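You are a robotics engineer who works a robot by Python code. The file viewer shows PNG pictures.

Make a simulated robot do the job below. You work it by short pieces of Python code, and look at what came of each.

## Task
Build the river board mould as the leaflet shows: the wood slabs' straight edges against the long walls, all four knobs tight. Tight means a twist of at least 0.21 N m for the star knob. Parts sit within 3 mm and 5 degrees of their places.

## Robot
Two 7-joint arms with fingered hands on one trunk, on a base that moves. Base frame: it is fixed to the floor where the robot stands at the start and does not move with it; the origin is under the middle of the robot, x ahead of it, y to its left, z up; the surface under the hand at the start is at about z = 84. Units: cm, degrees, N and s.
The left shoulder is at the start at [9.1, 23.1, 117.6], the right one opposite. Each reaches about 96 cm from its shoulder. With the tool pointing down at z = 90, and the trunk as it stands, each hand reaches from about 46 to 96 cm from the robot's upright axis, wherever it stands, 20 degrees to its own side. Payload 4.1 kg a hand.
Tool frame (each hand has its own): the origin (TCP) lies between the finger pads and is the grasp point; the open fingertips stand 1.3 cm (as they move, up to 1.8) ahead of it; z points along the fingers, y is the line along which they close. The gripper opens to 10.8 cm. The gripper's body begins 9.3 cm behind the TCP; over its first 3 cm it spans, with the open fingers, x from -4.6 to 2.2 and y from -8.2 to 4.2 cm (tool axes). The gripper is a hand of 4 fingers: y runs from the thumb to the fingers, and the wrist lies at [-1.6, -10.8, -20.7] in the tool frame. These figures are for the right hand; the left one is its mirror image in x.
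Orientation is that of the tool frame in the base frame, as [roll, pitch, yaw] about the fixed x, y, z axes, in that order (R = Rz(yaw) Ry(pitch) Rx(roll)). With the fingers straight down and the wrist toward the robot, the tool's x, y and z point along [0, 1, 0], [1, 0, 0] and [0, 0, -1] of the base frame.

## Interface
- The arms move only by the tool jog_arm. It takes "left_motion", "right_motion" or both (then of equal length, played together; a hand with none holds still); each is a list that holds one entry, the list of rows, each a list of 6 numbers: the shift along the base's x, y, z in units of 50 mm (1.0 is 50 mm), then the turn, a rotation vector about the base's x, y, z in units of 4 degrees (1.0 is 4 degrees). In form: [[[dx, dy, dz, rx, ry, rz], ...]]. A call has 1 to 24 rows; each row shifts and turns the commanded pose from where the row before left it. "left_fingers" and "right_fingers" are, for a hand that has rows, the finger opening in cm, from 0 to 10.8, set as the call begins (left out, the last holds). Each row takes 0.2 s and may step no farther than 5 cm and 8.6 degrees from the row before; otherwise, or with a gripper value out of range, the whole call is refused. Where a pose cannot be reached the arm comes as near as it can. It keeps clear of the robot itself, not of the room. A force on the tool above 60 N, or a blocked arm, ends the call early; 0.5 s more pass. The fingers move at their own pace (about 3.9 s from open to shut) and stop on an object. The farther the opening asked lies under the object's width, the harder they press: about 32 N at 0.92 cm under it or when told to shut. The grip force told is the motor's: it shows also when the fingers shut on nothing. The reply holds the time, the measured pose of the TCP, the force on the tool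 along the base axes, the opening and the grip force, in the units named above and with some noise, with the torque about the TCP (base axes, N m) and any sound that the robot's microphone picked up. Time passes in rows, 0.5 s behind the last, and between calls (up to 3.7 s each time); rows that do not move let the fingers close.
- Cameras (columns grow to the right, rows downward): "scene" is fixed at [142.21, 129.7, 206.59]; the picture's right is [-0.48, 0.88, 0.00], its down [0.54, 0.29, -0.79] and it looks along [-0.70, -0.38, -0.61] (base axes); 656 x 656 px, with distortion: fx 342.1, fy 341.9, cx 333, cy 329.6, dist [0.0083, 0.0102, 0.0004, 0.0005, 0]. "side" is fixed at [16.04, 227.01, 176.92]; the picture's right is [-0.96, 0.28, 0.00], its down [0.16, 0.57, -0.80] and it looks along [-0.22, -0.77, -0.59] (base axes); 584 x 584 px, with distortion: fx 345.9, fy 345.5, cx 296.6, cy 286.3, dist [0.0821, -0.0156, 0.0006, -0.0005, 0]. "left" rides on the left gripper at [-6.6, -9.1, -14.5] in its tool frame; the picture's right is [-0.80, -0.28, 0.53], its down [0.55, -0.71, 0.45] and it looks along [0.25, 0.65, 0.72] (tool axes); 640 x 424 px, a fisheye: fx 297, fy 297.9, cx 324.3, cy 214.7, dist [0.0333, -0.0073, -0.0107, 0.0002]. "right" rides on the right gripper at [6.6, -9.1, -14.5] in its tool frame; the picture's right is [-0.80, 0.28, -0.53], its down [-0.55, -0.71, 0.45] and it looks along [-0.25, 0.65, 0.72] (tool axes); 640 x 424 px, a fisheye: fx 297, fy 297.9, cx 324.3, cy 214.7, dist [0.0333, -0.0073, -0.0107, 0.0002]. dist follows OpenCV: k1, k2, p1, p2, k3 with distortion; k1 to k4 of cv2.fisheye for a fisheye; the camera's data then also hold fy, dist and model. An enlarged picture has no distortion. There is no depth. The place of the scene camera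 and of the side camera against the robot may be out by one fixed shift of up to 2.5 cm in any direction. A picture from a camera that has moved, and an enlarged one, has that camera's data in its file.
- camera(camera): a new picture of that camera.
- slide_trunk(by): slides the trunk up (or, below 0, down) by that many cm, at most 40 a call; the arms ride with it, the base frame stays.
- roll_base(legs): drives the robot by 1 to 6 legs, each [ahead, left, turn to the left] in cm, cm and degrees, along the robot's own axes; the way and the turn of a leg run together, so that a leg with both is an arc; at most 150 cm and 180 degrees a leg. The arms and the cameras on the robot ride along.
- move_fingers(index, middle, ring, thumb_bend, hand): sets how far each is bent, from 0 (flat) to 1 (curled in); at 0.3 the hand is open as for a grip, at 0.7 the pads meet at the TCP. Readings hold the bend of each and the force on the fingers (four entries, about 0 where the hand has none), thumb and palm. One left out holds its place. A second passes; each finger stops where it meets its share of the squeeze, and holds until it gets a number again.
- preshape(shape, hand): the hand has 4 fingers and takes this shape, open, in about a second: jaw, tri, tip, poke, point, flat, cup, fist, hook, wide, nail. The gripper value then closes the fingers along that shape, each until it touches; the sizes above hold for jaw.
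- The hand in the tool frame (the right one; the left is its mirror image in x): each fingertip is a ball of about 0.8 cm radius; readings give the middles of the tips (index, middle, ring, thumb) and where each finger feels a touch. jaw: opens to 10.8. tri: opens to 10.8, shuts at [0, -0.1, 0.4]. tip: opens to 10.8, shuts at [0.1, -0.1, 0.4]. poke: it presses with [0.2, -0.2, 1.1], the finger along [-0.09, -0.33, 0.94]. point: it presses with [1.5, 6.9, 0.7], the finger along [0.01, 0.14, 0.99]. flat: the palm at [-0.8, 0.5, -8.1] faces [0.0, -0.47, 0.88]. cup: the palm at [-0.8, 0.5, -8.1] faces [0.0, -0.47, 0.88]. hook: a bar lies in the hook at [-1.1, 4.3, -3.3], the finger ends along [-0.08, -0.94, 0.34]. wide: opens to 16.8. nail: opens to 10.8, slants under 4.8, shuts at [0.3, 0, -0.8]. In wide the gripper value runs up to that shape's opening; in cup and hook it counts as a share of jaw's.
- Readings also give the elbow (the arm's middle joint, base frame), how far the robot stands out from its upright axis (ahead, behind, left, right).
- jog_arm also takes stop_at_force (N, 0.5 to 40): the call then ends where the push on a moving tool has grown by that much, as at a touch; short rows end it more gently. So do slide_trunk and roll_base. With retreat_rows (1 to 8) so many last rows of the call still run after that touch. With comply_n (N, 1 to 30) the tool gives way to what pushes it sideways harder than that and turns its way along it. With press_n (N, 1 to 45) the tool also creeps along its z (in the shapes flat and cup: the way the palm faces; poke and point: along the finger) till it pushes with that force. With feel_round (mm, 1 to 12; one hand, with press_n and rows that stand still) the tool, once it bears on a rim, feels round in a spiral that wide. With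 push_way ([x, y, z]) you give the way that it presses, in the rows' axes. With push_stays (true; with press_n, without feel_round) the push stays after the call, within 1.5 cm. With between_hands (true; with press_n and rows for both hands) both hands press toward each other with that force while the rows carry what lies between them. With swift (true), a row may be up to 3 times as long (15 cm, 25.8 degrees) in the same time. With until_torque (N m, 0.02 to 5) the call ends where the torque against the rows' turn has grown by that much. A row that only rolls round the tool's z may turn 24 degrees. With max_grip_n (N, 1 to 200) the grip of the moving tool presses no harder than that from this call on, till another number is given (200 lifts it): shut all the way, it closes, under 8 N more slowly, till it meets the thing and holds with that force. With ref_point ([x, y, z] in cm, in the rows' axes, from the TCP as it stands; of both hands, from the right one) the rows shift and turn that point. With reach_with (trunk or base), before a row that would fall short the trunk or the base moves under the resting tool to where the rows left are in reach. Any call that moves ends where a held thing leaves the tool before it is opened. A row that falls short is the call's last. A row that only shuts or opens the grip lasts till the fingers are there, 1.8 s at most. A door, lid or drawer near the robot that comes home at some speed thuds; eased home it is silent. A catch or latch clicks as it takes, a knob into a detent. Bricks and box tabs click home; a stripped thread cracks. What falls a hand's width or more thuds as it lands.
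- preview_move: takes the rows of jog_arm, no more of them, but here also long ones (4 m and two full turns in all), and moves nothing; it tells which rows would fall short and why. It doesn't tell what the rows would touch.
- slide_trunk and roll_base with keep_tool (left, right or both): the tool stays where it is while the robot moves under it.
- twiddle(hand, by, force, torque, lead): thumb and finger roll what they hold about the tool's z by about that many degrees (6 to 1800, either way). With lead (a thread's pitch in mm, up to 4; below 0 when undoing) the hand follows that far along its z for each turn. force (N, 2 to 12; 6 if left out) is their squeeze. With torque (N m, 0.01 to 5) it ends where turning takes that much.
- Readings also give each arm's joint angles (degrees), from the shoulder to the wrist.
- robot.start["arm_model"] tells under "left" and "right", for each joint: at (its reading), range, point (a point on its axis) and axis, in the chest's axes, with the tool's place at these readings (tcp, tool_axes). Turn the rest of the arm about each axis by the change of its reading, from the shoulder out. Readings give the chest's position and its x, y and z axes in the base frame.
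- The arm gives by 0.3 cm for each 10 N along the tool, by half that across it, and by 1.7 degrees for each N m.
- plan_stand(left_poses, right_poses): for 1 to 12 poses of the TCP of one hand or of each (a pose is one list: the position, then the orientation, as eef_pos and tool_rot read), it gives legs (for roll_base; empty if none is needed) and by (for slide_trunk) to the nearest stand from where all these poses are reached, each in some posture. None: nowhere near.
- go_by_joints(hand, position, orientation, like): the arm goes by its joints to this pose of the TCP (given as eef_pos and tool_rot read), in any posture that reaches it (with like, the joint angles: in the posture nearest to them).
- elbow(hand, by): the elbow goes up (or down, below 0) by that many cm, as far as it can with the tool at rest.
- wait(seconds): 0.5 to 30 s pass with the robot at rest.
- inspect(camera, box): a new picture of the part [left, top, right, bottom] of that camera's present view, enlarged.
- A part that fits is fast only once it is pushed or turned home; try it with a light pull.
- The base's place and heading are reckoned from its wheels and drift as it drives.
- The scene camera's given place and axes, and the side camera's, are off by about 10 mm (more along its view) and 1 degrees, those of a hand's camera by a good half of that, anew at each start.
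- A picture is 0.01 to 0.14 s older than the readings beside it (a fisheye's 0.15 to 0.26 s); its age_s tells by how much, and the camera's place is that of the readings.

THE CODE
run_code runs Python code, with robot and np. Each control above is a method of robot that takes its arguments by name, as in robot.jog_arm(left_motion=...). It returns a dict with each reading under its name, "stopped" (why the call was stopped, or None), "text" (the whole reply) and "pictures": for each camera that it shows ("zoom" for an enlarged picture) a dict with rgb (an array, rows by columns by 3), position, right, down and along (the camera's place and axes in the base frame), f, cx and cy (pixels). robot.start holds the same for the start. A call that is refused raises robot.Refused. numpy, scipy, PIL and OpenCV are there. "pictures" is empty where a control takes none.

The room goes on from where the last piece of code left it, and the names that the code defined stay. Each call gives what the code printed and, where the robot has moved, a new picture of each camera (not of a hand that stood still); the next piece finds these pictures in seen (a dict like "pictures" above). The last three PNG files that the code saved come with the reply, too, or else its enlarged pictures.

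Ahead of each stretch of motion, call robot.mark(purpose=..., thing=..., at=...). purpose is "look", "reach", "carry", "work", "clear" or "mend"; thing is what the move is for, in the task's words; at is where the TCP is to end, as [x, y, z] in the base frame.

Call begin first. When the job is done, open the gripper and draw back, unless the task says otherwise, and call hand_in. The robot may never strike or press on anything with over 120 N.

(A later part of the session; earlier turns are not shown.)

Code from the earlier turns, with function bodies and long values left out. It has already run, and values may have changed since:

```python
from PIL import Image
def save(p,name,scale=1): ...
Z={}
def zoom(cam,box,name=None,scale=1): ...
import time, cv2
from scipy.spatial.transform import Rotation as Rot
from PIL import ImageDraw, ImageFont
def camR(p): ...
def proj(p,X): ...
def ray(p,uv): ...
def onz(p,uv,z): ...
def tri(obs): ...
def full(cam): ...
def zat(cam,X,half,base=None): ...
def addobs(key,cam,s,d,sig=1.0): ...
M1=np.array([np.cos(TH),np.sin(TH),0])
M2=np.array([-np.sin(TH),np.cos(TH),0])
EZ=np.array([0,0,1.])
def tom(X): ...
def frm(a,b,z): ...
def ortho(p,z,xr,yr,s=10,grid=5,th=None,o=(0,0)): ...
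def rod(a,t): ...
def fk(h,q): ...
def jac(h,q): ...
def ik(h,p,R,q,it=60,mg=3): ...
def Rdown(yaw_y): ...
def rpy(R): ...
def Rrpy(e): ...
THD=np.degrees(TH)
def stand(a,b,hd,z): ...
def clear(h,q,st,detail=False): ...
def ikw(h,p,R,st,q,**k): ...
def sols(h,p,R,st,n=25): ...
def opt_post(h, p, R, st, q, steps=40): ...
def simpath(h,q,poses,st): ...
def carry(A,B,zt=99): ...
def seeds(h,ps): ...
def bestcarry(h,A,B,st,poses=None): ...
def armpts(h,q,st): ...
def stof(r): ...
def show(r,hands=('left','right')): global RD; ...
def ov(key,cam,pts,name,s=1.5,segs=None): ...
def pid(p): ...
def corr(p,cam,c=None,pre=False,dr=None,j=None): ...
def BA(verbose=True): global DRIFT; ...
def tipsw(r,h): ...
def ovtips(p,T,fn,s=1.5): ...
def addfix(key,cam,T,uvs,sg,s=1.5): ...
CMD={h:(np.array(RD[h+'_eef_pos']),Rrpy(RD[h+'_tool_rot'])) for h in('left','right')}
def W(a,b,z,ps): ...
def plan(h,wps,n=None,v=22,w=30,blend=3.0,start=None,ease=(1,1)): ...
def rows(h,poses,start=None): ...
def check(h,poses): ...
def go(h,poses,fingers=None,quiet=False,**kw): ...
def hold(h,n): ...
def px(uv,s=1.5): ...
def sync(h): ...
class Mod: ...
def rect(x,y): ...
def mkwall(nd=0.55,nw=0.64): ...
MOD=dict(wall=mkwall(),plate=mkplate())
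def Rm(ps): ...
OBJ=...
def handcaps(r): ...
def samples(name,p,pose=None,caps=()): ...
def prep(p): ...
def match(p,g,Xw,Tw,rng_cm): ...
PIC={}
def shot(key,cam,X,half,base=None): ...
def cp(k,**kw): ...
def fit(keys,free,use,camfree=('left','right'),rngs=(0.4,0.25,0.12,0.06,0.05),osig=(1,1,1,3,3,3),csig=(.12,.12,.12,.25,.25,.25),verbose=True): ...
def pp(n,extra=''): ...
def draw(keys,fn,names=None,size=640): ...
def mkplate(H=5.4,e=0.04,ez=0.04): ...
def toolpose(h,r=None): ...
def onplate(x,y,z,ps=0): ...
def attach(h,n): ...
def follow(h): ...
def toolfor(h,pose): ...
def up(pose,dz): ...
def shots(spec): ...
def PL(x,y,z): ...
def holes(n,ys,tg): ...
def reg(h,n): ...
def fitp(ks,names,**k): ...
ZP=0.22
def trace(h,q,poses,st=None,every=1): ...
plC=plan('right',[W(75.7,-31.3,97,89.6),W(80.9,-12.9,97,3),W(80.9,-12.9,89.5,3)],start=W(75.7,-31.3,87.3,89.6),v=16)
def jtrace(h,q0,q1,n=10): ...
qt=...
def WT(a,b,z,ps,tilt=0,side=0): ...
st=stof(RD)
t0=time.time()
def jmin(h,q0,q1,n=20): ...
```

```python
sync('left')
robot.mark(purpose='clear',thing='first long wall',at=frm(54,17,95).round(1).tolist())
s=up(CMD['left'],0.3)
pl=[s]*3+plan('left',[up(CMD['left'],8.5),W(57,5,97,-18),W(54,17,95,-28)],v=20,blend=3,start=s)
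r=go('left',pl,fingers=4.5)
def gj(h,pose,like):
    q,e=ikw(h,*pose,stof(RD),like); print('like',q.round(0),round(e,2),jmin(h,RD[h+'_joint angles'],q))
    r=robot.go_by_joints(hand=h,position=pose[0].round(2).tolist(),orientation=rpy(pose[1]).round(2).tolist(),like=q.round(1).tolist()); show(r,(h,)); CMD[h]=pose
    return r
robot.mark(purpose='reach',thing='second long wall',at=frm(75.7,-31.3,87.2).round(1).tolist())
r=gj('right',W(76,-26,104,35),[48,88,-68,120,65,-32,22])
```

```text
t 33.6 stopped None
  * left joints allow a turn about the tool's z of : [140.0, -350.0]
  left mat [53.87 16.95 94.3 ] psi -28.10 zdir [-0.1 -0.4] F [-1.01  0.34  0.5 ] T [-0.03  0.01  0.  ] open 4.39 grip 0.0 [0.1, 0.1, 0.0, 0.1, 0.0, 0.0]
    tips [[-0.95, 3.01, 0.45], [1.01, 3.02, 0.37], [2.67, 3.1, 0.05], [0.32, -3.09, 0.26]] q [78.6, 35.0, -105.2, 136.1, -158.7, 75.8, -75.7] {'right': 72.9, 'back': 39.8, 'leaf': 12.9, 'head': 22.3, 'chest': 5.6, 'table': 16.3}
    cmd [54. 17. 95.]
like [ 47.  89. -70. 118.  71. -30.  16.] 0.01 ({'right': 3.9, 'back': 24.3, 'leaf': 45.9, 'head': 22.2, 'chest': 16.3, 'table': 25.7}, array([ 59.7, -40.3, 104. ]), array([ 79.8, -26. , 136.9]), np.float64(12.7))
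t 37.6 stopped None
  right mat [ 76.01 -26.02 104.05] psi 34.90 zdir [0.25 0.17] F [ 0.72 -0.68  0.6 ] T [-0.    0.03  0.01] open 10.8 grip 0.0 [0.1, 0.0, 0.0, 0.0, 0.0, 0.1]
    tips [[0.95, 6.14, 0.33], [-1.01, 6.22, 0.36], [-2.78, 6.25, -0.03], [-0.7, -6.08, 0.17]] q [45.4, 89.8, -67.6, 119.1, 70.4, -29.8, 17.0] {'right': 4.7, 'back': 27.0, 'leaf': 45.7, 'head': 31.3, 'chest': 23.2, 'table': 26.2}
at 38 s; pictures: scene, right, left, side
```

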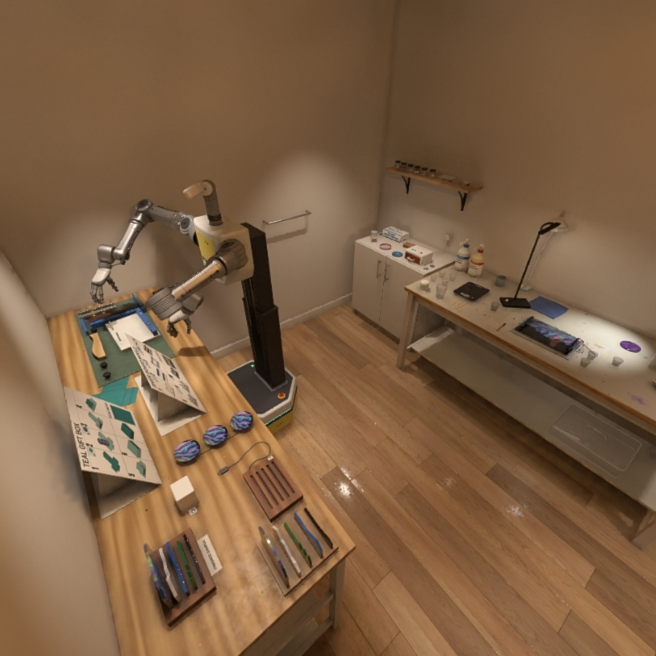

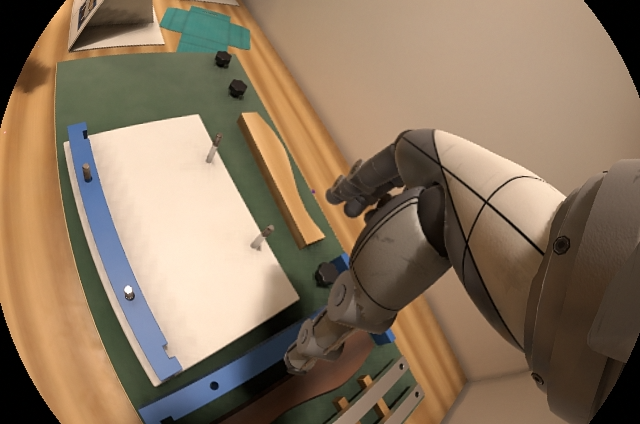

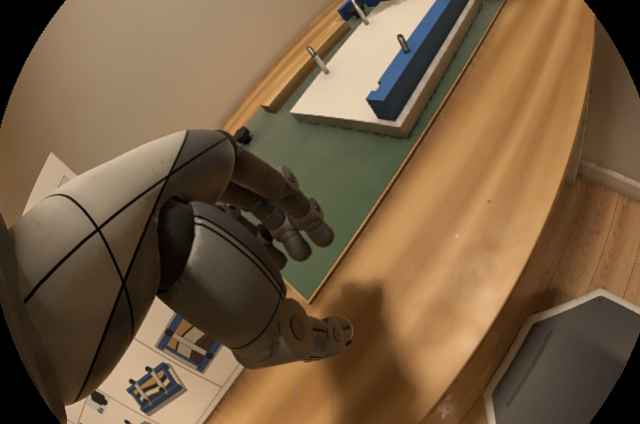

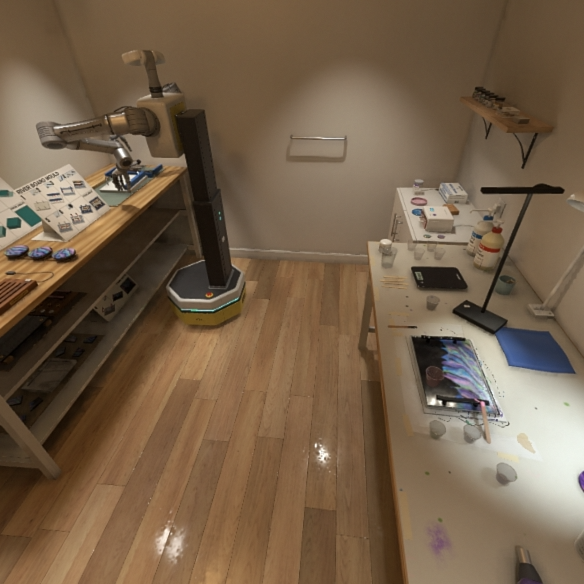

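```python
import inspect as _i
def mkplate(H=5.5,c=0.2,e=0.0):
    m=Mod()
    for poly,z,kind in((rect(10-e,15-e),ZP-c,0),(rect(10-c-e,15-c-e),ZP,1)):
        poly=np.array(poly)
        for i in range(4):
            a,b=poly[i],poly[(i+1)%4]; d=b-a; N=np.array([d[1],-d[0],0])/np.linalg.norm(d); C=(N+EZ)/2**.5
            m.seg([*a,z],[*b,z],C,N if kind==0 else EZ,w=0.35 if kind==0 else -0.35)
    for x in(-8,8):
        for y in(-6.5,6.5):
            m.circ((x,y,H),0.3,n=14); m.cyl.append((x,y,0.4,0.5,H-0.2)); m.boxes.append(((x-.27,y-.27,0),(x+.27,y+.27,H-.05)))
    m.boxes.append(((-9.7,-14.7,-2),(9.7,14.7,0.1)))
    return m.done()
def samples(name,p,pose=None,caps=()):
    mn,t,R=OBJ[name]
    if pose is not None: t,R=pose
    m=MOD[mn]; c=R.T@(p['position']-t); E=m.E; v=c-E[:,:3]; v/=np.linalg.norm(v,axis=1)[:,None]
    d1=(v*E[:,6:9]).sum(1); d2=(v*E[:,9:12]).sum(1)
    E=E[(np.maximum(d1,d2)>0.08)&((E[:,12]>0)|(np.minimum(d1,d2)<0.08))]; X=E[:,:3]; T=E[:,3:6]; w=np.abs(E[:,12])
    for x,y,r,z0,z1 in m.cyl:
        d=c[:2]-[x,y]; d/=np.linalg.norm(d)
        if np.hypot(*(c[:2]-[x,y]))<0.2*abs(c[2]): continue
        for sg in(1,-1):
            zz=np.arange(z0,z1,0.25); X=np.vstack([X,np.c_[np.full(len(zz),x-sg*r*d[1]),np.full(len(zz),y+sg*r*d[0]),zz]]); T=np.vstack([T,np.tile([0,0,1.],(len(zz),1))]); w=np.r_[w,np.ones(len(zz))]
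    if len(X)==0: return X,T,w
    Xw=X@R.T+t; ok=((Xw-p['position'])@p['along'])>1
    uv=proj(p,Xw); H,Wd=p['rgb'].shape[:2]; ok&=(uv[:,0]>4)&(uv[:,0]<Wd-5)&(uv[:,1]>4)&(uv[:,1]<H-5)
    D=p['position']-Xw; Ln=np.linalg.norm(D,axis=1); D/=Ln[:,None]
    for n2,(mn2,t2,R2) in OBJ.items():
        if n2==name: t2,R2=t,R
        o=(Xw-t2)@R2; d=D@R2; d[np.abs(d)<1e-9]=1e-9; e=0.02 if n2==name else -0.0
        for lo,hi in MOD[mn2].boxes:
            a=(np.array(lo)+e-o)/d; b=(np.array(hi)-e-o)/d; t0=np.minimum(a,b).max(1); t1=np.maximum(a,b).min(1)
            ok&=~((t1>t0)&(t1>(0.01 if n2==name else 0.25)))
    if p['position'][2]>200:   # leaflet hides part of the scene camera's view
        for bb in np.arange(24.1,66,3):
            q=Xw+D*((bb-Xw@M2)/(D@M2))[:,None]; ok&=~((q[:,2]<111.3)&(q@M1<78.3)&(q@M1>63+(q[:,2]-84.6)*0.554))
    for a,b,rr in caps:
        for f in np.linspace(0,1,max(2,int(np.linalg.norm(b-a)/rr*2.5))):
            q=a+(b-a)*f-Xw; s=(q*D).sum(1); ok&=~((s>0)&(s<Ln-rr)&(np.linalg.norm(q-s[:,None]*D,axis=1)<rr))
    return X[ok],T[ok],w[ok]
ks=shots([('right',PL(-6,8,3),70),('right',PL(-6,-8,3),85),('right',PL(7,6,3),70),('right',PL(7,-7,3),70),('left',PL(0,9,2),75),('scene',PL(4,0,3),25),('scene',PL(-6,0,3),25)])
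for c,e in[(0.2,0),(0.15,0),(0.25,0),(0.2,0.03)]:
    MOD['plate']=mkplate(5.5,c,e); fitp(ks,['A'],use=['B'],verbose=False); tot=[]
    for k in ks:
        p=cp(k); X,T,w=samples('plate',p,None,handcaps(PIC[k][1])); _,t,R=OBJ['plate']; Xw=X@R.T+t; uv,n,wt=match(p,prep(Z[k]),Xw,T@R.T,0.05); tot+=list(np.abs(((proj(p,Xw)-uv)*n).sum(1))[wt>.5])
    print(c,e,np.median(tot),np.mean(np.minimum(tot,1.5))); pp('plate'); pp('A')
draw(ks[:6],'a.png',size=560)
```

```text
0.2 0 0.5125935776106052 0.668108929970104
plate mat [ 72.96 -13.47  86.99] [ 0.03 -0.02  3.24] | on plate [0. 0. 0.] [0. 0. 0.] 
A mat [ 64.97 -13.92  87.19] [0.09 0.23 3.3 ] | on plate [-8.   0.   0.2] [0.06 0.25 0.06] 
0.15 0 0.5772714391295934 0.711464752089728
plate mat [ 72.95 -13.46  87.  ] [ 0.03 -0.02  3.23] | on plate [0. 0. 0.] [0. 0. 0.] 
A mat [ 64.97 -13.91  87.2 ] [0.12 0.22 3.3 ] | on plate [-8.    0.01  0.21] [0.08 0.25 0.07] 
0.25 0 0.5683383829842303 0.6780115678167923
plate mat [ 72.95 -13.48  87.  ] [ 0.03 -0.02  3.25] | on plate [0. 0. 0.] [0. 0. 0.] 
A mat [ 64.96 -13.94  87.17] [0.09 0.23 3.3 ] | on plate [-8.   -0.01  0.18] [0.06 0.25 0.04] 
0.2 0.03 0.8326160907666178 0.760675153660985
plate mat [ 72.94 -13.47  87.  ] [ 0.03 -0.02  3.25] | on plate [0. 0. 0.] [0. 0. 0.] 
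A mat [ 64.97 -13.93  87.18] [0.1  0.22 3.3 ] | on plate [-7.99 -0.01  0.18] [0.07 0.24 0.05]
at 38 s; pictures: a.png
```

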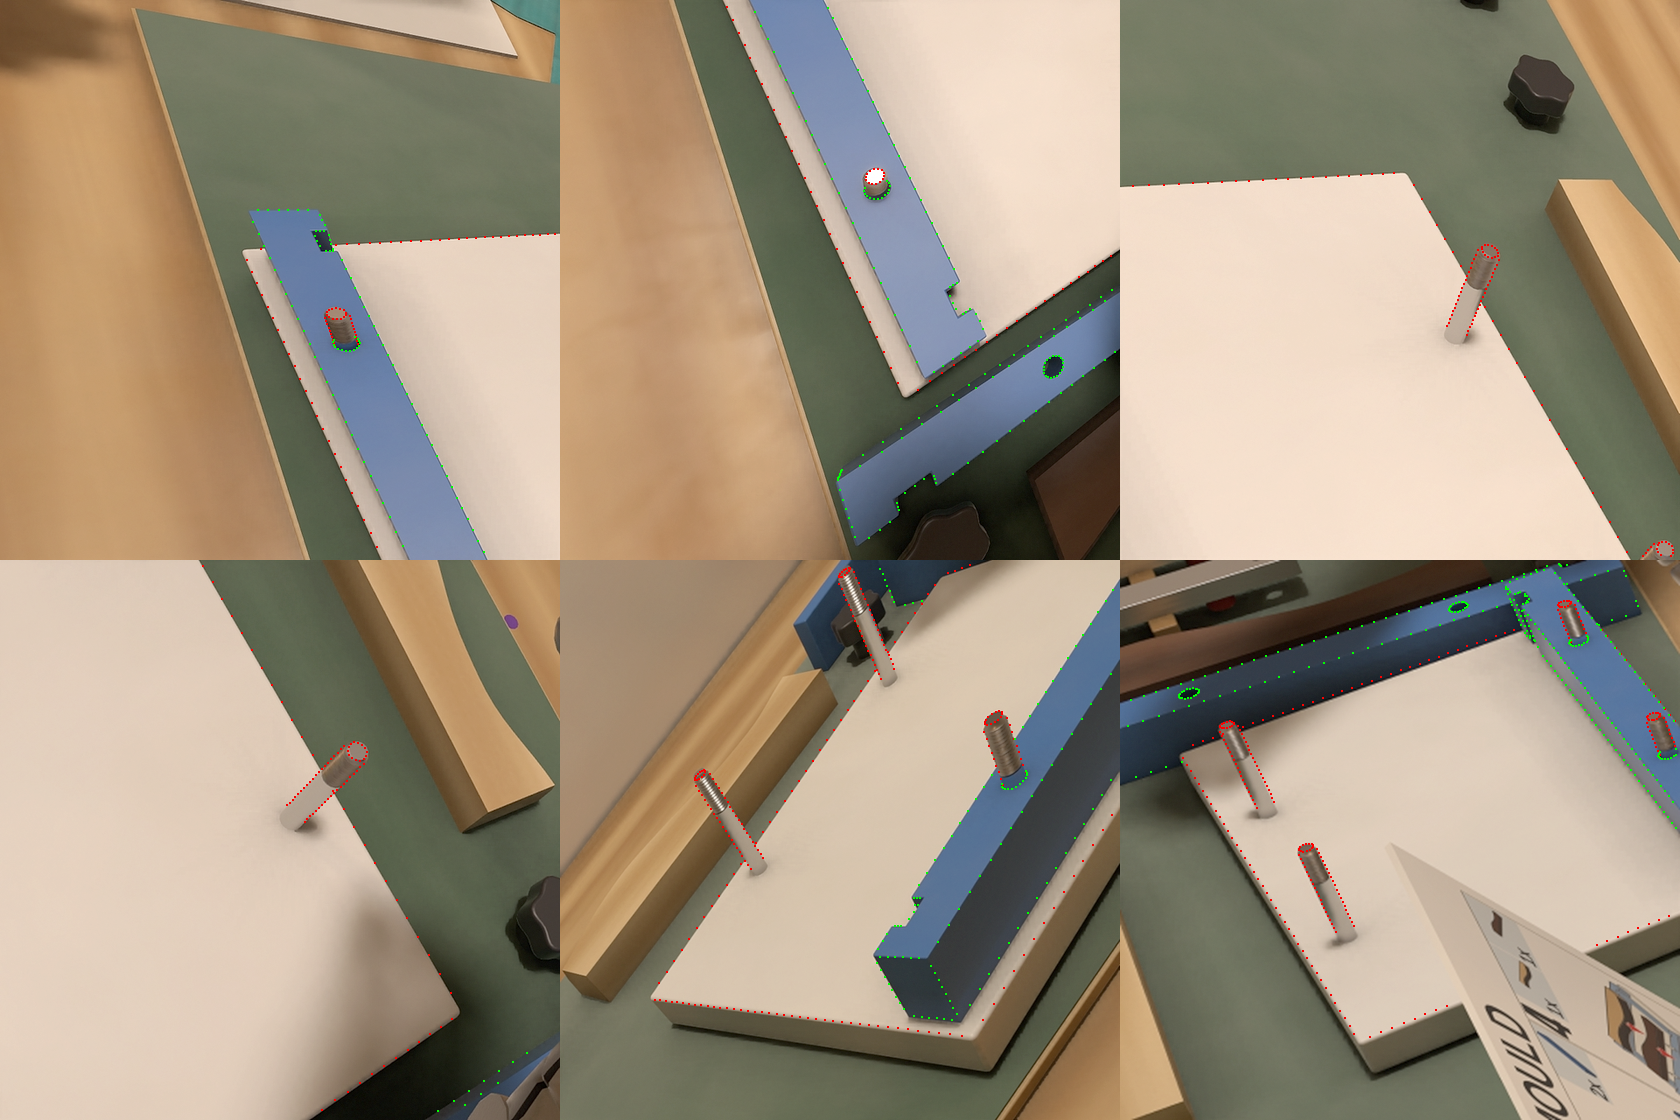

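```python
k2=shots([('left',PL(-8,14.5,0.2),22),('right',PL(8,-6.5,0.5),14),('right',PL(8,6.5,0.5),12),('scene',PL(-7,14,0.5),6),('left',PL(9.5,14.5,0),16),('left',PL(8,6.5,0.5),12)])
ims=[]
for k in k2:
    p=cp(k); im=Image.fromarray(np.array(p['rgb'])).resize((600,600)); s=600/p['rgb'].shape[0]; d=ImageDraw.Draw(im)
    for y in(-6.5,6.5):
        for z,col in((0,(255,0,0)),(0.2,(0,255,0))):
            for u,v in (proj(p,[PL(8+.4*np.cos(t),y+.4*np.sin(t),z) for t in np.linspace(0,6.28,24)])+.5)*s-.5: d.rectangle([u-.5,v-.5,u+.5,v+.5],fill=col)
    ims.append(im)
o=Image.new('RGB',(1800,1200))
for i,im in enumerate(ims): o.paste(im,(i%3*600,i//3*600))
o.save('a.png')
```

```text
at 38 s; pictures: a.png
```

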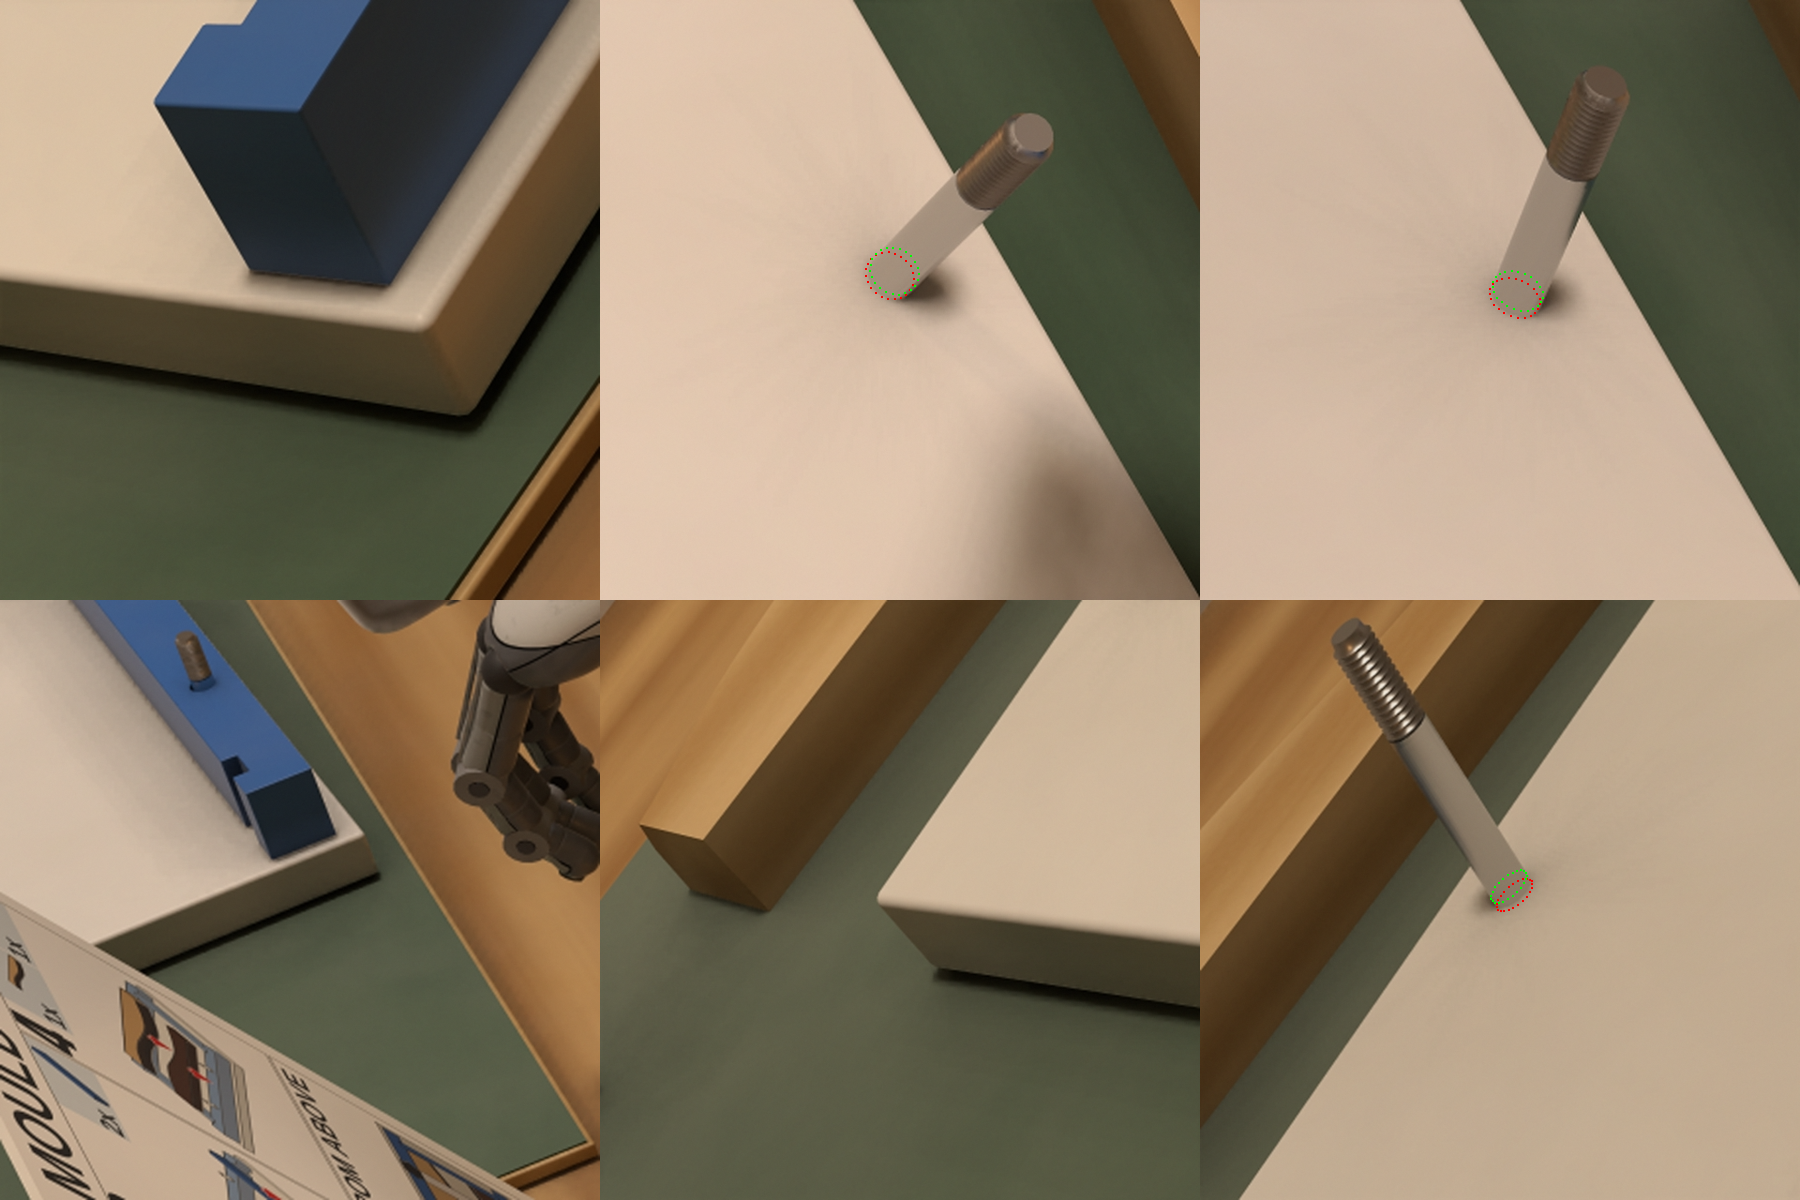

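```python
ZP=0.0
def mkplate(H=5.5,e=0.035,ez=0.04):
    m=Mod(); m.prism(rect(10-e,15-e),-2,-ez,bottom=False,vert=False,w=0.35)
    for x in(-8,8):
        for y in(-6.5,6.5):
            m.circ((x,y,H),0.3,n=14); m.cyl.append((x,y,0.4,0.3,H-0.2)); m.boxes.append(((x-.27,y-.27,0),(x+.27,y+.27,H-.05)))
    m.boxes.append(((-9.9,-14.9,-2),(9.9,14.9,-.2)))
    return m.done()
MOD['plate']=mkplate(); fitp(ks+k2,['A'],use=['B'])
def dots(keys,sets,fn,size=800):
    o=Image.new('RGB',(size*len(keys),size))
    for i,k in enumerate(keys):
        p=cp(k); im=Image.fromarray(np.array(p['rgb'])).resize((size,size),Image.LANCZOS).point(lambda v:255*(v/255)**0.75); s=size/p['rgb'].shape[0]; d=ImageDraw.Draw(im)
        for X,col in zip(sets,[(255,0,0),(0,255,0),(255,255,0),(0,255,255)]):
            for u,v in (proj(p,X)+.5)*s-.5: d.rectangle([u-.5,v-.5,u+.5,v+.5],fill=col)
        o.paste(im,(i*size,0))
    o.save(fn)
def ring(z): return [PL(x,14.5,z) for x in np.linspace(-9.2,-6.8,12)]+[PL(-9.2,y,z) for y in np.linspace(5,14.5,20)]
dots([k2[0],k2[3]],[ring(0),ring(0.2),ring(3.2)],'a.png')
```

```text
ri147/A 92 0.33; ri147/plate 82 0.62; ri148/A 82 0.51; ri148/plate 63 0.49; ri148/B 92 0.58; ri149/plate 113 0.62; ri150/plate 87 0.80; ri150/B 8 0.47; le151/A 108 0.39; le151/plate 167 0.43; le151/B 9 0.89; sc152/A 169 0.46; sc152/plate 231 1.44; sc152/B 120 0.50; sc153/A 256 0.47; sc153/plate 139 0.66; sc153/B 79 0.53; le154/A 32 0.66; le154/plate 1 1.44; ri155/plate 66 0.41; ri156/plate 68 0.24; sc157/A 137 0.56; sc157/plate 56 0.70; le158/plate 18 1.49; le159/plate 48 0.48; 
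A mat [ 64.96 -13.96  87.16] [0.04 0.2  3.32] | on plate [-7.98 -0.02  0.17] [ 0.01  0.22 -0.  ] sd [0.01 0.01 0.01 0.05 0.17 0.02]
plate mat [ 72.93 -13.48  87.  ] [ 0.03 -0.02  3.33] | on plate [0. 0. 0.] [0. 0. 0.] sd [0.01 0.01 0.01 0.02 0.02 0.03]
cam [ 0.16  0.31 -0.24  0.14 -0.31  0.23]
cam [-0.08  0.1   0.04  0.02 -0.07 -0.12]
at 38 s; pictures: a.png
```

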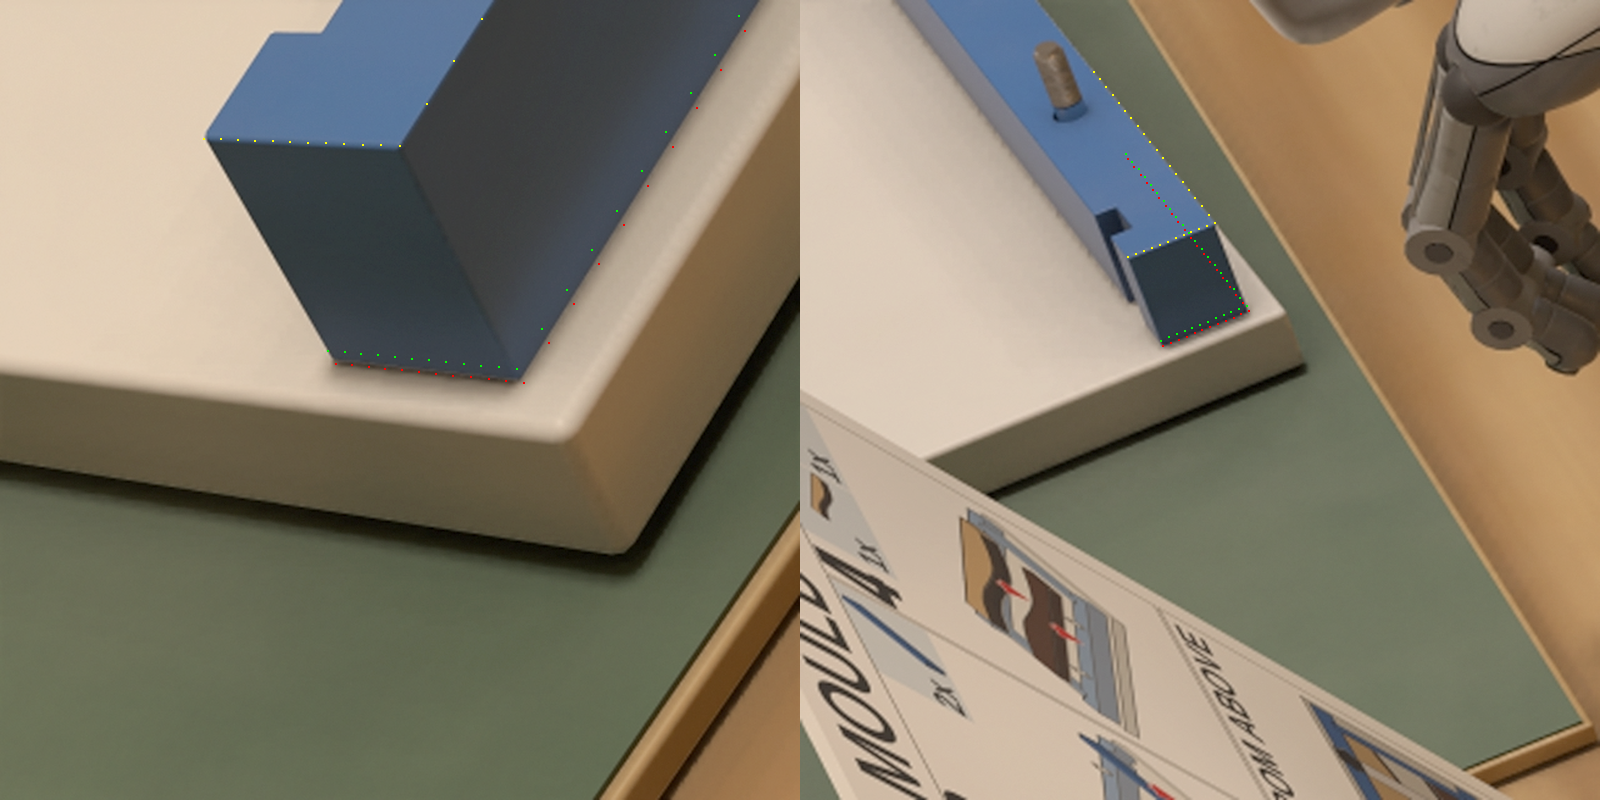

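```python
def mkwall(nd=0.6,nw=0.65,H=3.2):
    m=Mod(); x=1.2;xn=x-nd
    m.prism([(x,-14.5),(x,-12.5-nw),(xn,-12.5-nw),(xn,-12.5+nw),(x,-12.5+nw),(x,12.5-nw),(xn,12.5-nw),(xn,12.5+nw),(x,12.5+nw),(x,14.5),(-x,14.5),(-x,-14.5)],0,H,bottom=0.5)
    for y in(-6.5,6.5): m.circ((0,y,H),0.45)
    m.boxes=[((-x,-14.5,0),(xn,14.5,H)),((-x,-12.5+nw,0),(x,12.5-nw,H)),((-x,12.5+nw,0),(x,14.5,H)),((-x,-14.5,0),(x,-12.5-nw,H))]
    return m.done()
def mkshort(w=0.6,l=7.35,H=3.2):
    m=Mod(); m.prism(rect(w,l),0,H,bottom=0.5); m.boxes=[((-w,-l,0),(w,l,H))]; return m.done()
def score(keys,names,rg=0.05):
    tot=[]
    for k in keys:
        p=cp(k)
        for nm in names:
            X,T,w=samples(nm,p,None,handcaps(PIC[k][1])); _,t,R=OBJ[nm]
            if len(X)<3: continue
            Xw=X@R.T+t; uv,n,wt=match(p,prep(Z[k]),Xw,T@R.T,rg); e=np.abs(((proj(p,Xw)-uv)*n).sum(1)); tot+=list(np.where(wt>.3,np.minimum(e,1.5),1.5))
    return round(float(np.mean(tot)),3)
OBJ['A'][1]=OBJ['A'][1]-0.17*EZ; OBJ['B'][1]=OBJ['B'][1]-0.15*EZ
for nd,nw in[(0.55,0.64),(0.6,0.65),(0.55,0.65),(0.55,0.67),(0.5,0.65)]:
    MOD['wall']=mkwall(nd,nw); fitp(ks+k2,['A','B'],verbose=False,rngs=(.15,.08,.05)); print(nd,nw,score(ks+k2,['A','B']))
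MOD['wall']=mkwall(0.55,0.65); fitp(ks+k2,['A','B'],rngs=(.08,.05))
KA=ks+k2
MOD['short']=mkshort()
OBJ['SF']=['short',frm(93.2,-32.75,84.75),Rm(1)]; OBJ['SN']=['short',frm(63.2,-45.35,84.7),Rm(-1.4)]
for w,l,H in[(.6,7.35,3.2),(.6,7.3,3.2),(.6,7.25,3.2),(.6,7.3,3.1)]:
    MOD['short']=mkshort(w,l,H); fit(['r1','r3','s1','sd1'],['SF','SN'],[],camfree=(),rngs=(.2,.1,.05),verbose=False); print(w,l,H,score(['r1','r3','s1','sd1'],['SF','SN']))
pp('SF');pp('SN')
def toolerr(h,k):
    a=cp(k); b=cp(k,j=np.zeros(6)); D=camR(a)@camR(b).T; p,R=toolpose(h,PIC[k][1])
    return a['position']+D@(p-b['position'])-p, np.degrees(Rot.from_matrix(D).as_rotvec())
e=toolerr('right',ks[0]); print('tool err',tom(e[0]),tom(e[1]))
sync('right'); plR=plan('right',[W(75.9,-31.3,94,89.6),W(75.9,-31.3,91,89.6)],n=14,blend=2); check('right',plR)
```

```text
0.55 0.64 0.484
0.6 0.65 0.464
0.55 0.65 0.487
0.55 0.67 0.503
0.5 0.65 0.5
ri147/A 92 0.24; ri147/plate 81 0.56; ri148/A 81 0.34; ri148/B 93 0.22; ri148/plate 63 0.55; ri149/plate 114 0.64; ri150/B 11 0.15; ri150/plate 87 0.74; le151/A 113 0.32; le151/B 9 0.14; le151/plate 167 0.42; sc152/A 169 0.31; sc152/B 116 0.25; sc152/plate 206 1.22; sc153/A 262 0.31; sc153/B 76 0.31; sc153/plate 142 0.51; le154/A 43 0.91; le154/plate 1 1.03; ri155/plate 66 0.33; ri156/plate 68 0.31; sc157/A 149 0.39; sc157/plate 56 0.58; le158/plate 18 1.18; le159/plate 48 0.47; 
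A mat [ 64.97 -13.91  86.99] [0.07 0.09 3.31] | on plate [-7.97 -0.03 -0.03] [0.02 0.07 0.  ] sd [0.01 0.02 0.02 0.05 0.14 0.02]
B mat [ 75.67 -31.44  84.73] [  0.03  -0.44 -90.51] | on plate [  1.71 -18.15  -2.27] [  0.05  -0.49 -93.81] sd [0.03 0.01 0.02 0.08 0.34 0.09]
plate mat [ 72.92 -13.43  87.02] [0.05 0.02 3.3 ] | on plate [0. 0. 0.] [0. 0. 0.] sd [0.01 0.02 0.01 0.02 0.02 0.03]
cam [ 0.11  0.32 -0.28  0.11 -0.3   0.25]
cam [-0.11  0.06  0.04  0.02 -0.07 -0.07]
0.6 7.35 3.2 0.483
0.6 7.3 3.2 0.495
0.6 7.25 3.2 0.524
0.6 7.3 3.1 0.43
SF mat [ 93.17 -32.72  84.74] [0.07 0.06 1.01] | on plate [ 19.1  -20.43  -2.26] [ 0.02  0.04 -2.3 ] 
SN mat [ 63.16 -45.33  84.71] [ 0.13  1.91 -1.33] | on plate [-11.58 -31.29  -2.28] [ 0.08  1.88 -4.63] 
tool err [-0.07  0.02 -0.12] [-0.02  0.04  0.09]
n 14 max step 2.19 cm 5.49 deg sim q [ 44.  69. -60.  76. 123. -64. -89.] clear 4.8 margin 26 err 0.02 dq 15 {'right': 9.5, 'back': 25.6, 'leaf': 49.3, 'head': 31.4, 'chest': 20.9, 'table': 12.7}
every row is in reach
right fingertips at the last pose, as now bent (base frame): [[59.5, -52.1, 90.5], [61.3, -52.8, 90.5], [63.0, -53.5, 90.9], [56.2, -64.0, 90.8]]
at 38 s; pictures: scene, side
```

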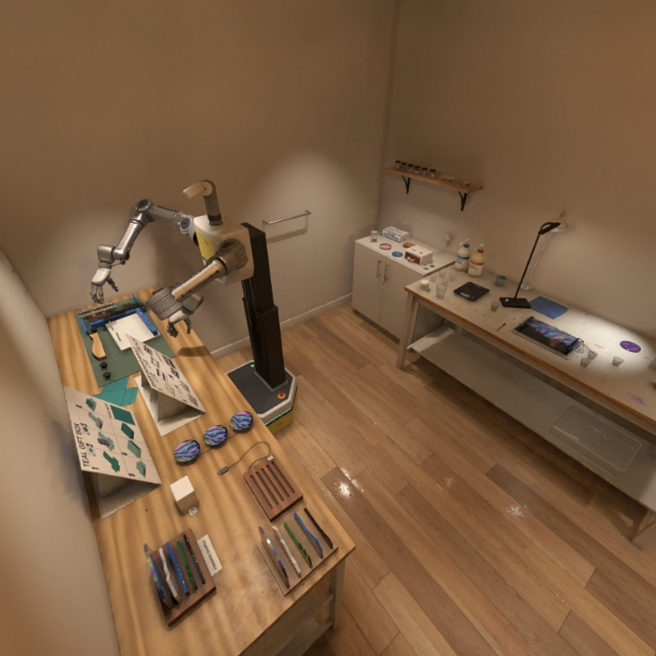

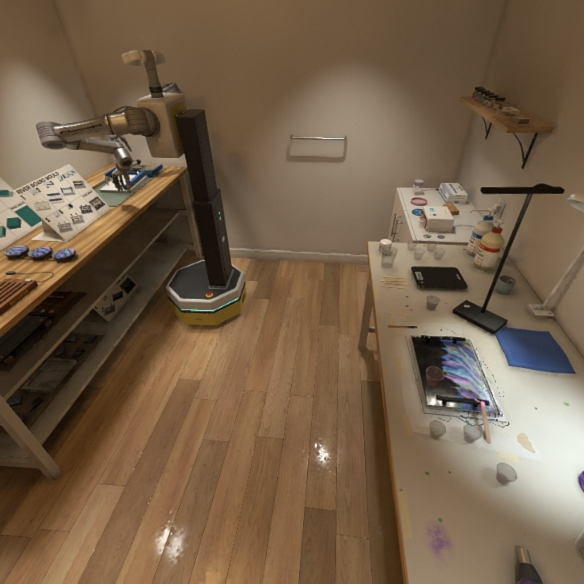

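```python
MOD['wall']=mkwall(0.6,0.65); MOD['short']=mkshort(.6,7.35,3.1)
G=lambda z: WT(75.3,-31.5,z,89.5,0,4)
print('tips z',[(G(87.55)[0]+G(87.55)[1]@np.array(t))[2].round(2) for t in[[0.9,2.3,.4],[-1,2.3,.4],[-2.8,2.3,0],[0,-2.3,.3]]])
r=go('right',plan('right',[G(93.5),G(90)],n=15,blend=2),fingers=3.05)
ks=shots([('right',frm(69,-31,87),90),('right',PL(-6,-5,3),80),('scene',frm(76,-31,89),14)])
fit(ks,[],['plate','A','B']); e=toolerr('right',ks[0]); print('tool err',tom(e[0]),tom(e[1]))
draw(ks,'a.png',size=600); ovtips(cp(ks[2]),tipsw(RD,'right'),'b.png',1)
```

```text
tips z [np.float64(87.21), np.float64(87.08), np.float64(87.35), np.float64(87.25)]
t 40.8 stopped None
  * right joints allow a turn about the tool's z of : [40.0, -110.0]
  right mat [ 75.21 -31.39  89.78] psi 89.61 zdir [-4.2  -0.17] F [-0.38 -0.38  0.3 ] T [-0.01 -0.04 -0.02] open 3.12 grip 0.1 [0.1, 0.0, 0.1, 0.1, 0.0, 0.1]
    tips [[0.92, 2.37, 0.4], [-1.03, 2.32, 0.39], [-2.65, 2.41, 0.05], [-0.08, -2.27, 0.28]] q [43.5, 67.5, -60.0, 74.5, 122.0, -67.0, -86.9] {'right': 10.0, 'back': 25.2, 'leaf': 49.1, 'head': 31.4, 'chest': 20.7, 'table': 11.7}
    cmd [ 75.3 -31.5  90. ]
ri160/plate 4 0.05; ri160/A 70 0.39; ri160/B 130 0.35; ri161/plate 84 0.42; ri161/A 195 0.23; sc162/plate 120 1.68; sc162/A 59 0.35; sc162/B 90 0.28; 
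cam [ 0.17 -0.08 -0.43  0.11 -0.12 -0.01]
tool err [-0.04 -0.16  0.44] [0.03 0.11 0.12]
at 41 s; pictures: scene, right, side, a.png, b.png
```

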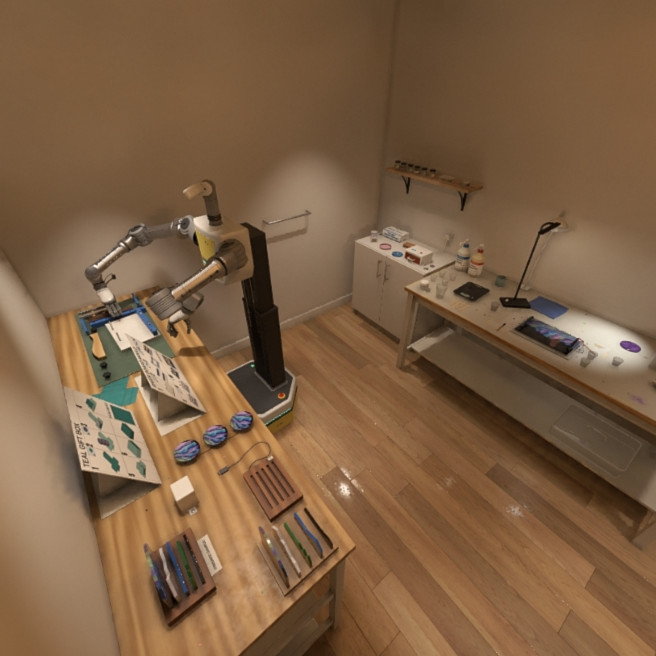

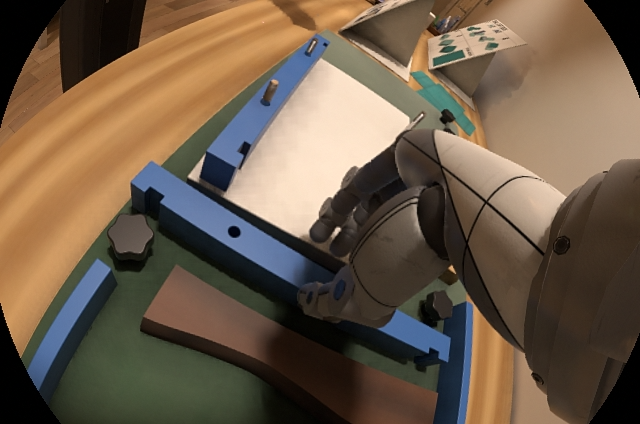

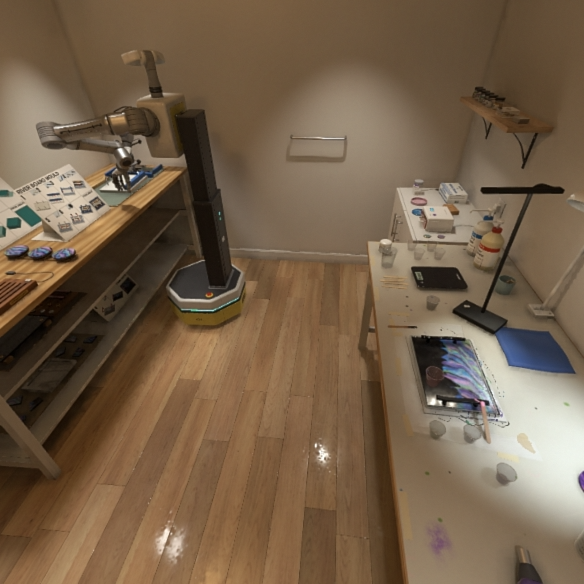

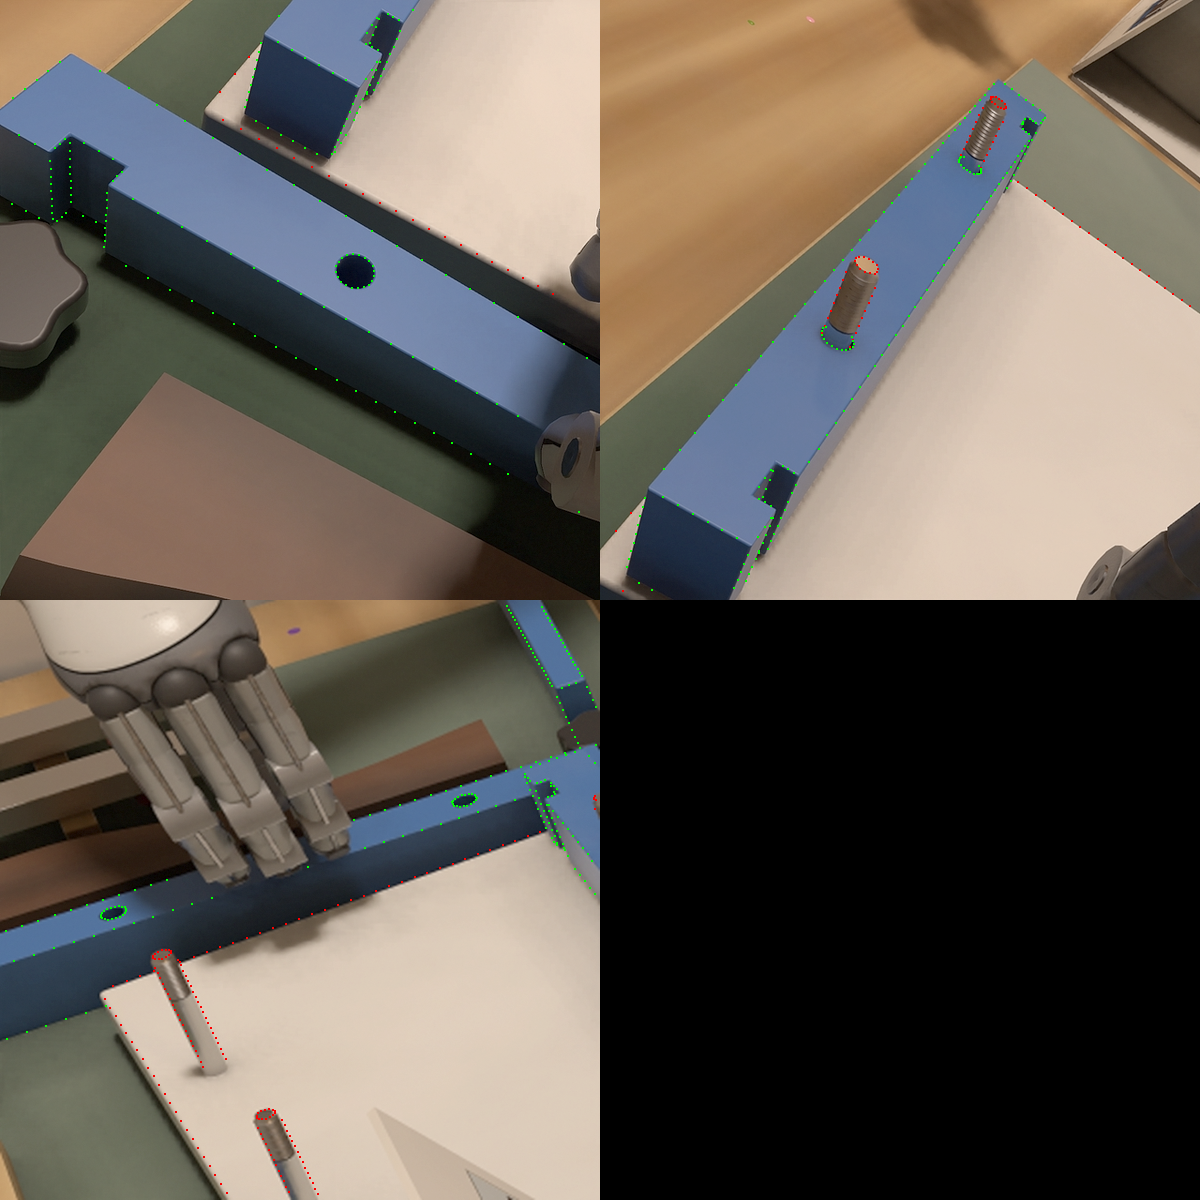

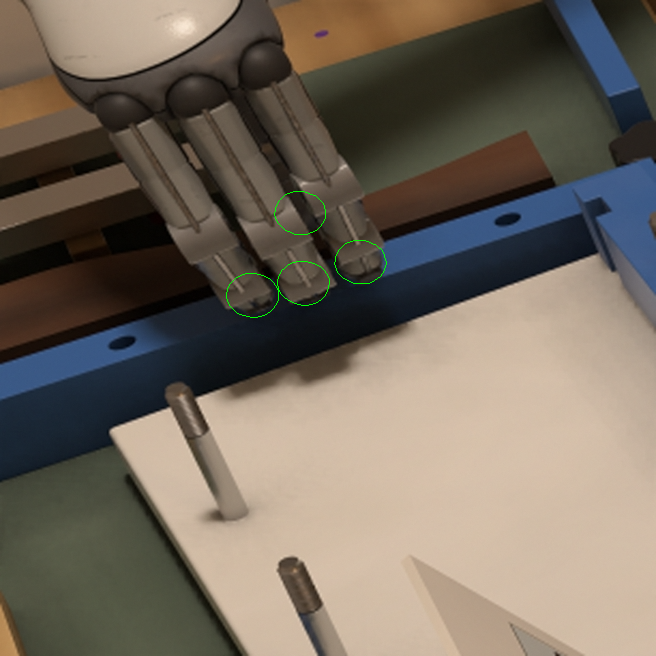

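```python
KB=ks+shots([('right',frm(72,-38,87),95),('right',frm(83,-38,87),70),('right',frm(63.3,-35.2,87),40),('right',frm(89.7,-26.7,86.5),30)])
r=go('right',plan('right',[G(87.45)],n=6),stop_at_force=7)
if not r['stopped']:
    r=go('right',hold('right',1),fingers=0,max_grip_n=25)
ks=shots([('right',frm(68,-31,87),100),('right',PL(-6,-5,3),80),('right',frm(87,-31.5,87),50),('scene',frm(76,-31,89),28)])
fit(ks,['B'],['plate','A']); e=toolerr('right',ks[0]); print('tool err',tom(e[0]),tom(e[1]))
draw(ks,'a.png',size=600)
```

```text
t 42.5 stopped None
  * right_touch : [None, [-1.02, 3.25, 0.48], None, None]
  * right joints allow a turn about the tool's z of : [40.0, -110.0]
  right mat [ 75.34 -31.6   87.55] psi 89.40 zdir [-4.1   0.04] F [ 1.6 -1.5  2.6] T [ 0.06  0.03 -0.04] open 3.11 grip 0.1 [0.0, 2.5, 0.0, 0.0, 0.0, 0.1]
    tips [[0.92, 2.37, 0.4], [-0.99, 2.07, 0.4], [-2.65, 2.41, 0.05], [-0.08, -2.27, 0.28]] q [42.5, 64.7, -59.7, 70.5, 121.1, -67.0, -89.1] {'right': 10.9, 'back': 25.1, 'leaf': 49.3, 'head': 31.5, 'chest': 20.2, 'table': 9.4}
    cmd [ 75.3  -31.5   87.45]
t 43.8 stopped None
  * left_mean force : [-0.26, -0.21, -0.16]
  * right_mean force : [0.09, -0.49, 1.52]
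  * right_touch : [[0.9, 1.11, 0.41], [-0.91, 1.13, 0.4], [-2.71, 1.08, 0.05], [-0.09, -1.41, 0.32]]
  * right joints allow a turn about the tool's z of : [40.0, -110.0]
  right mat [ 75.33 -31.41  87.44] psi 89.51 zdir [-4.1  -0.06] F [-0.47  0.35  0.4 ] T [ 0.01 -0.02  0.01] open 1.83 grip 24.8 [12.6, 6.7, 3.5, 0.1, 23.3, 0.2]
    tips [[0.89, 1.55, 0.41], [-0.84, 1.57, 0.41], [-2.67, 1.58, -0.04], [-0.11, -1.78, 0.31]] q [42.4, 64.7, -59.7, 70.7, 120.9, -66.9, -89.0] {'right': 10.8, 'back': 25.1, 'leaf': 49.3, 'head': 31.5, 'chest': 20.2, 'table': 9.3}
    cmd [ 75.3  -31.5   87.45]
ri167/B 135 0.26; ri167/plate 7 0.72; ri167/A 82 0.18; ri168/plate 86 0.33; ri168/A 202 0.18; ri169/B 106 0.40; sc170/B 131 0.43; sc170/plate 208 1.29; sc170/A 138 0.32; 
B mat [ 75.67 -31.47  84.73] [  0.05   0.32 -90.93] | on plate [  1.71 -18.18  -2.27] [  0.07   0.27 -94.24] sd [0.01 0.01 0.01 0.06 0.15 0.03]
cam [ 0.05  0.05 -0.02 -0.03  0.06 -0.14]
tool err [ 0.09 -0.04  0.03] [-0.02 -0.14  0.05]
at 44 s; pictures: scene, right, side, a.png
```

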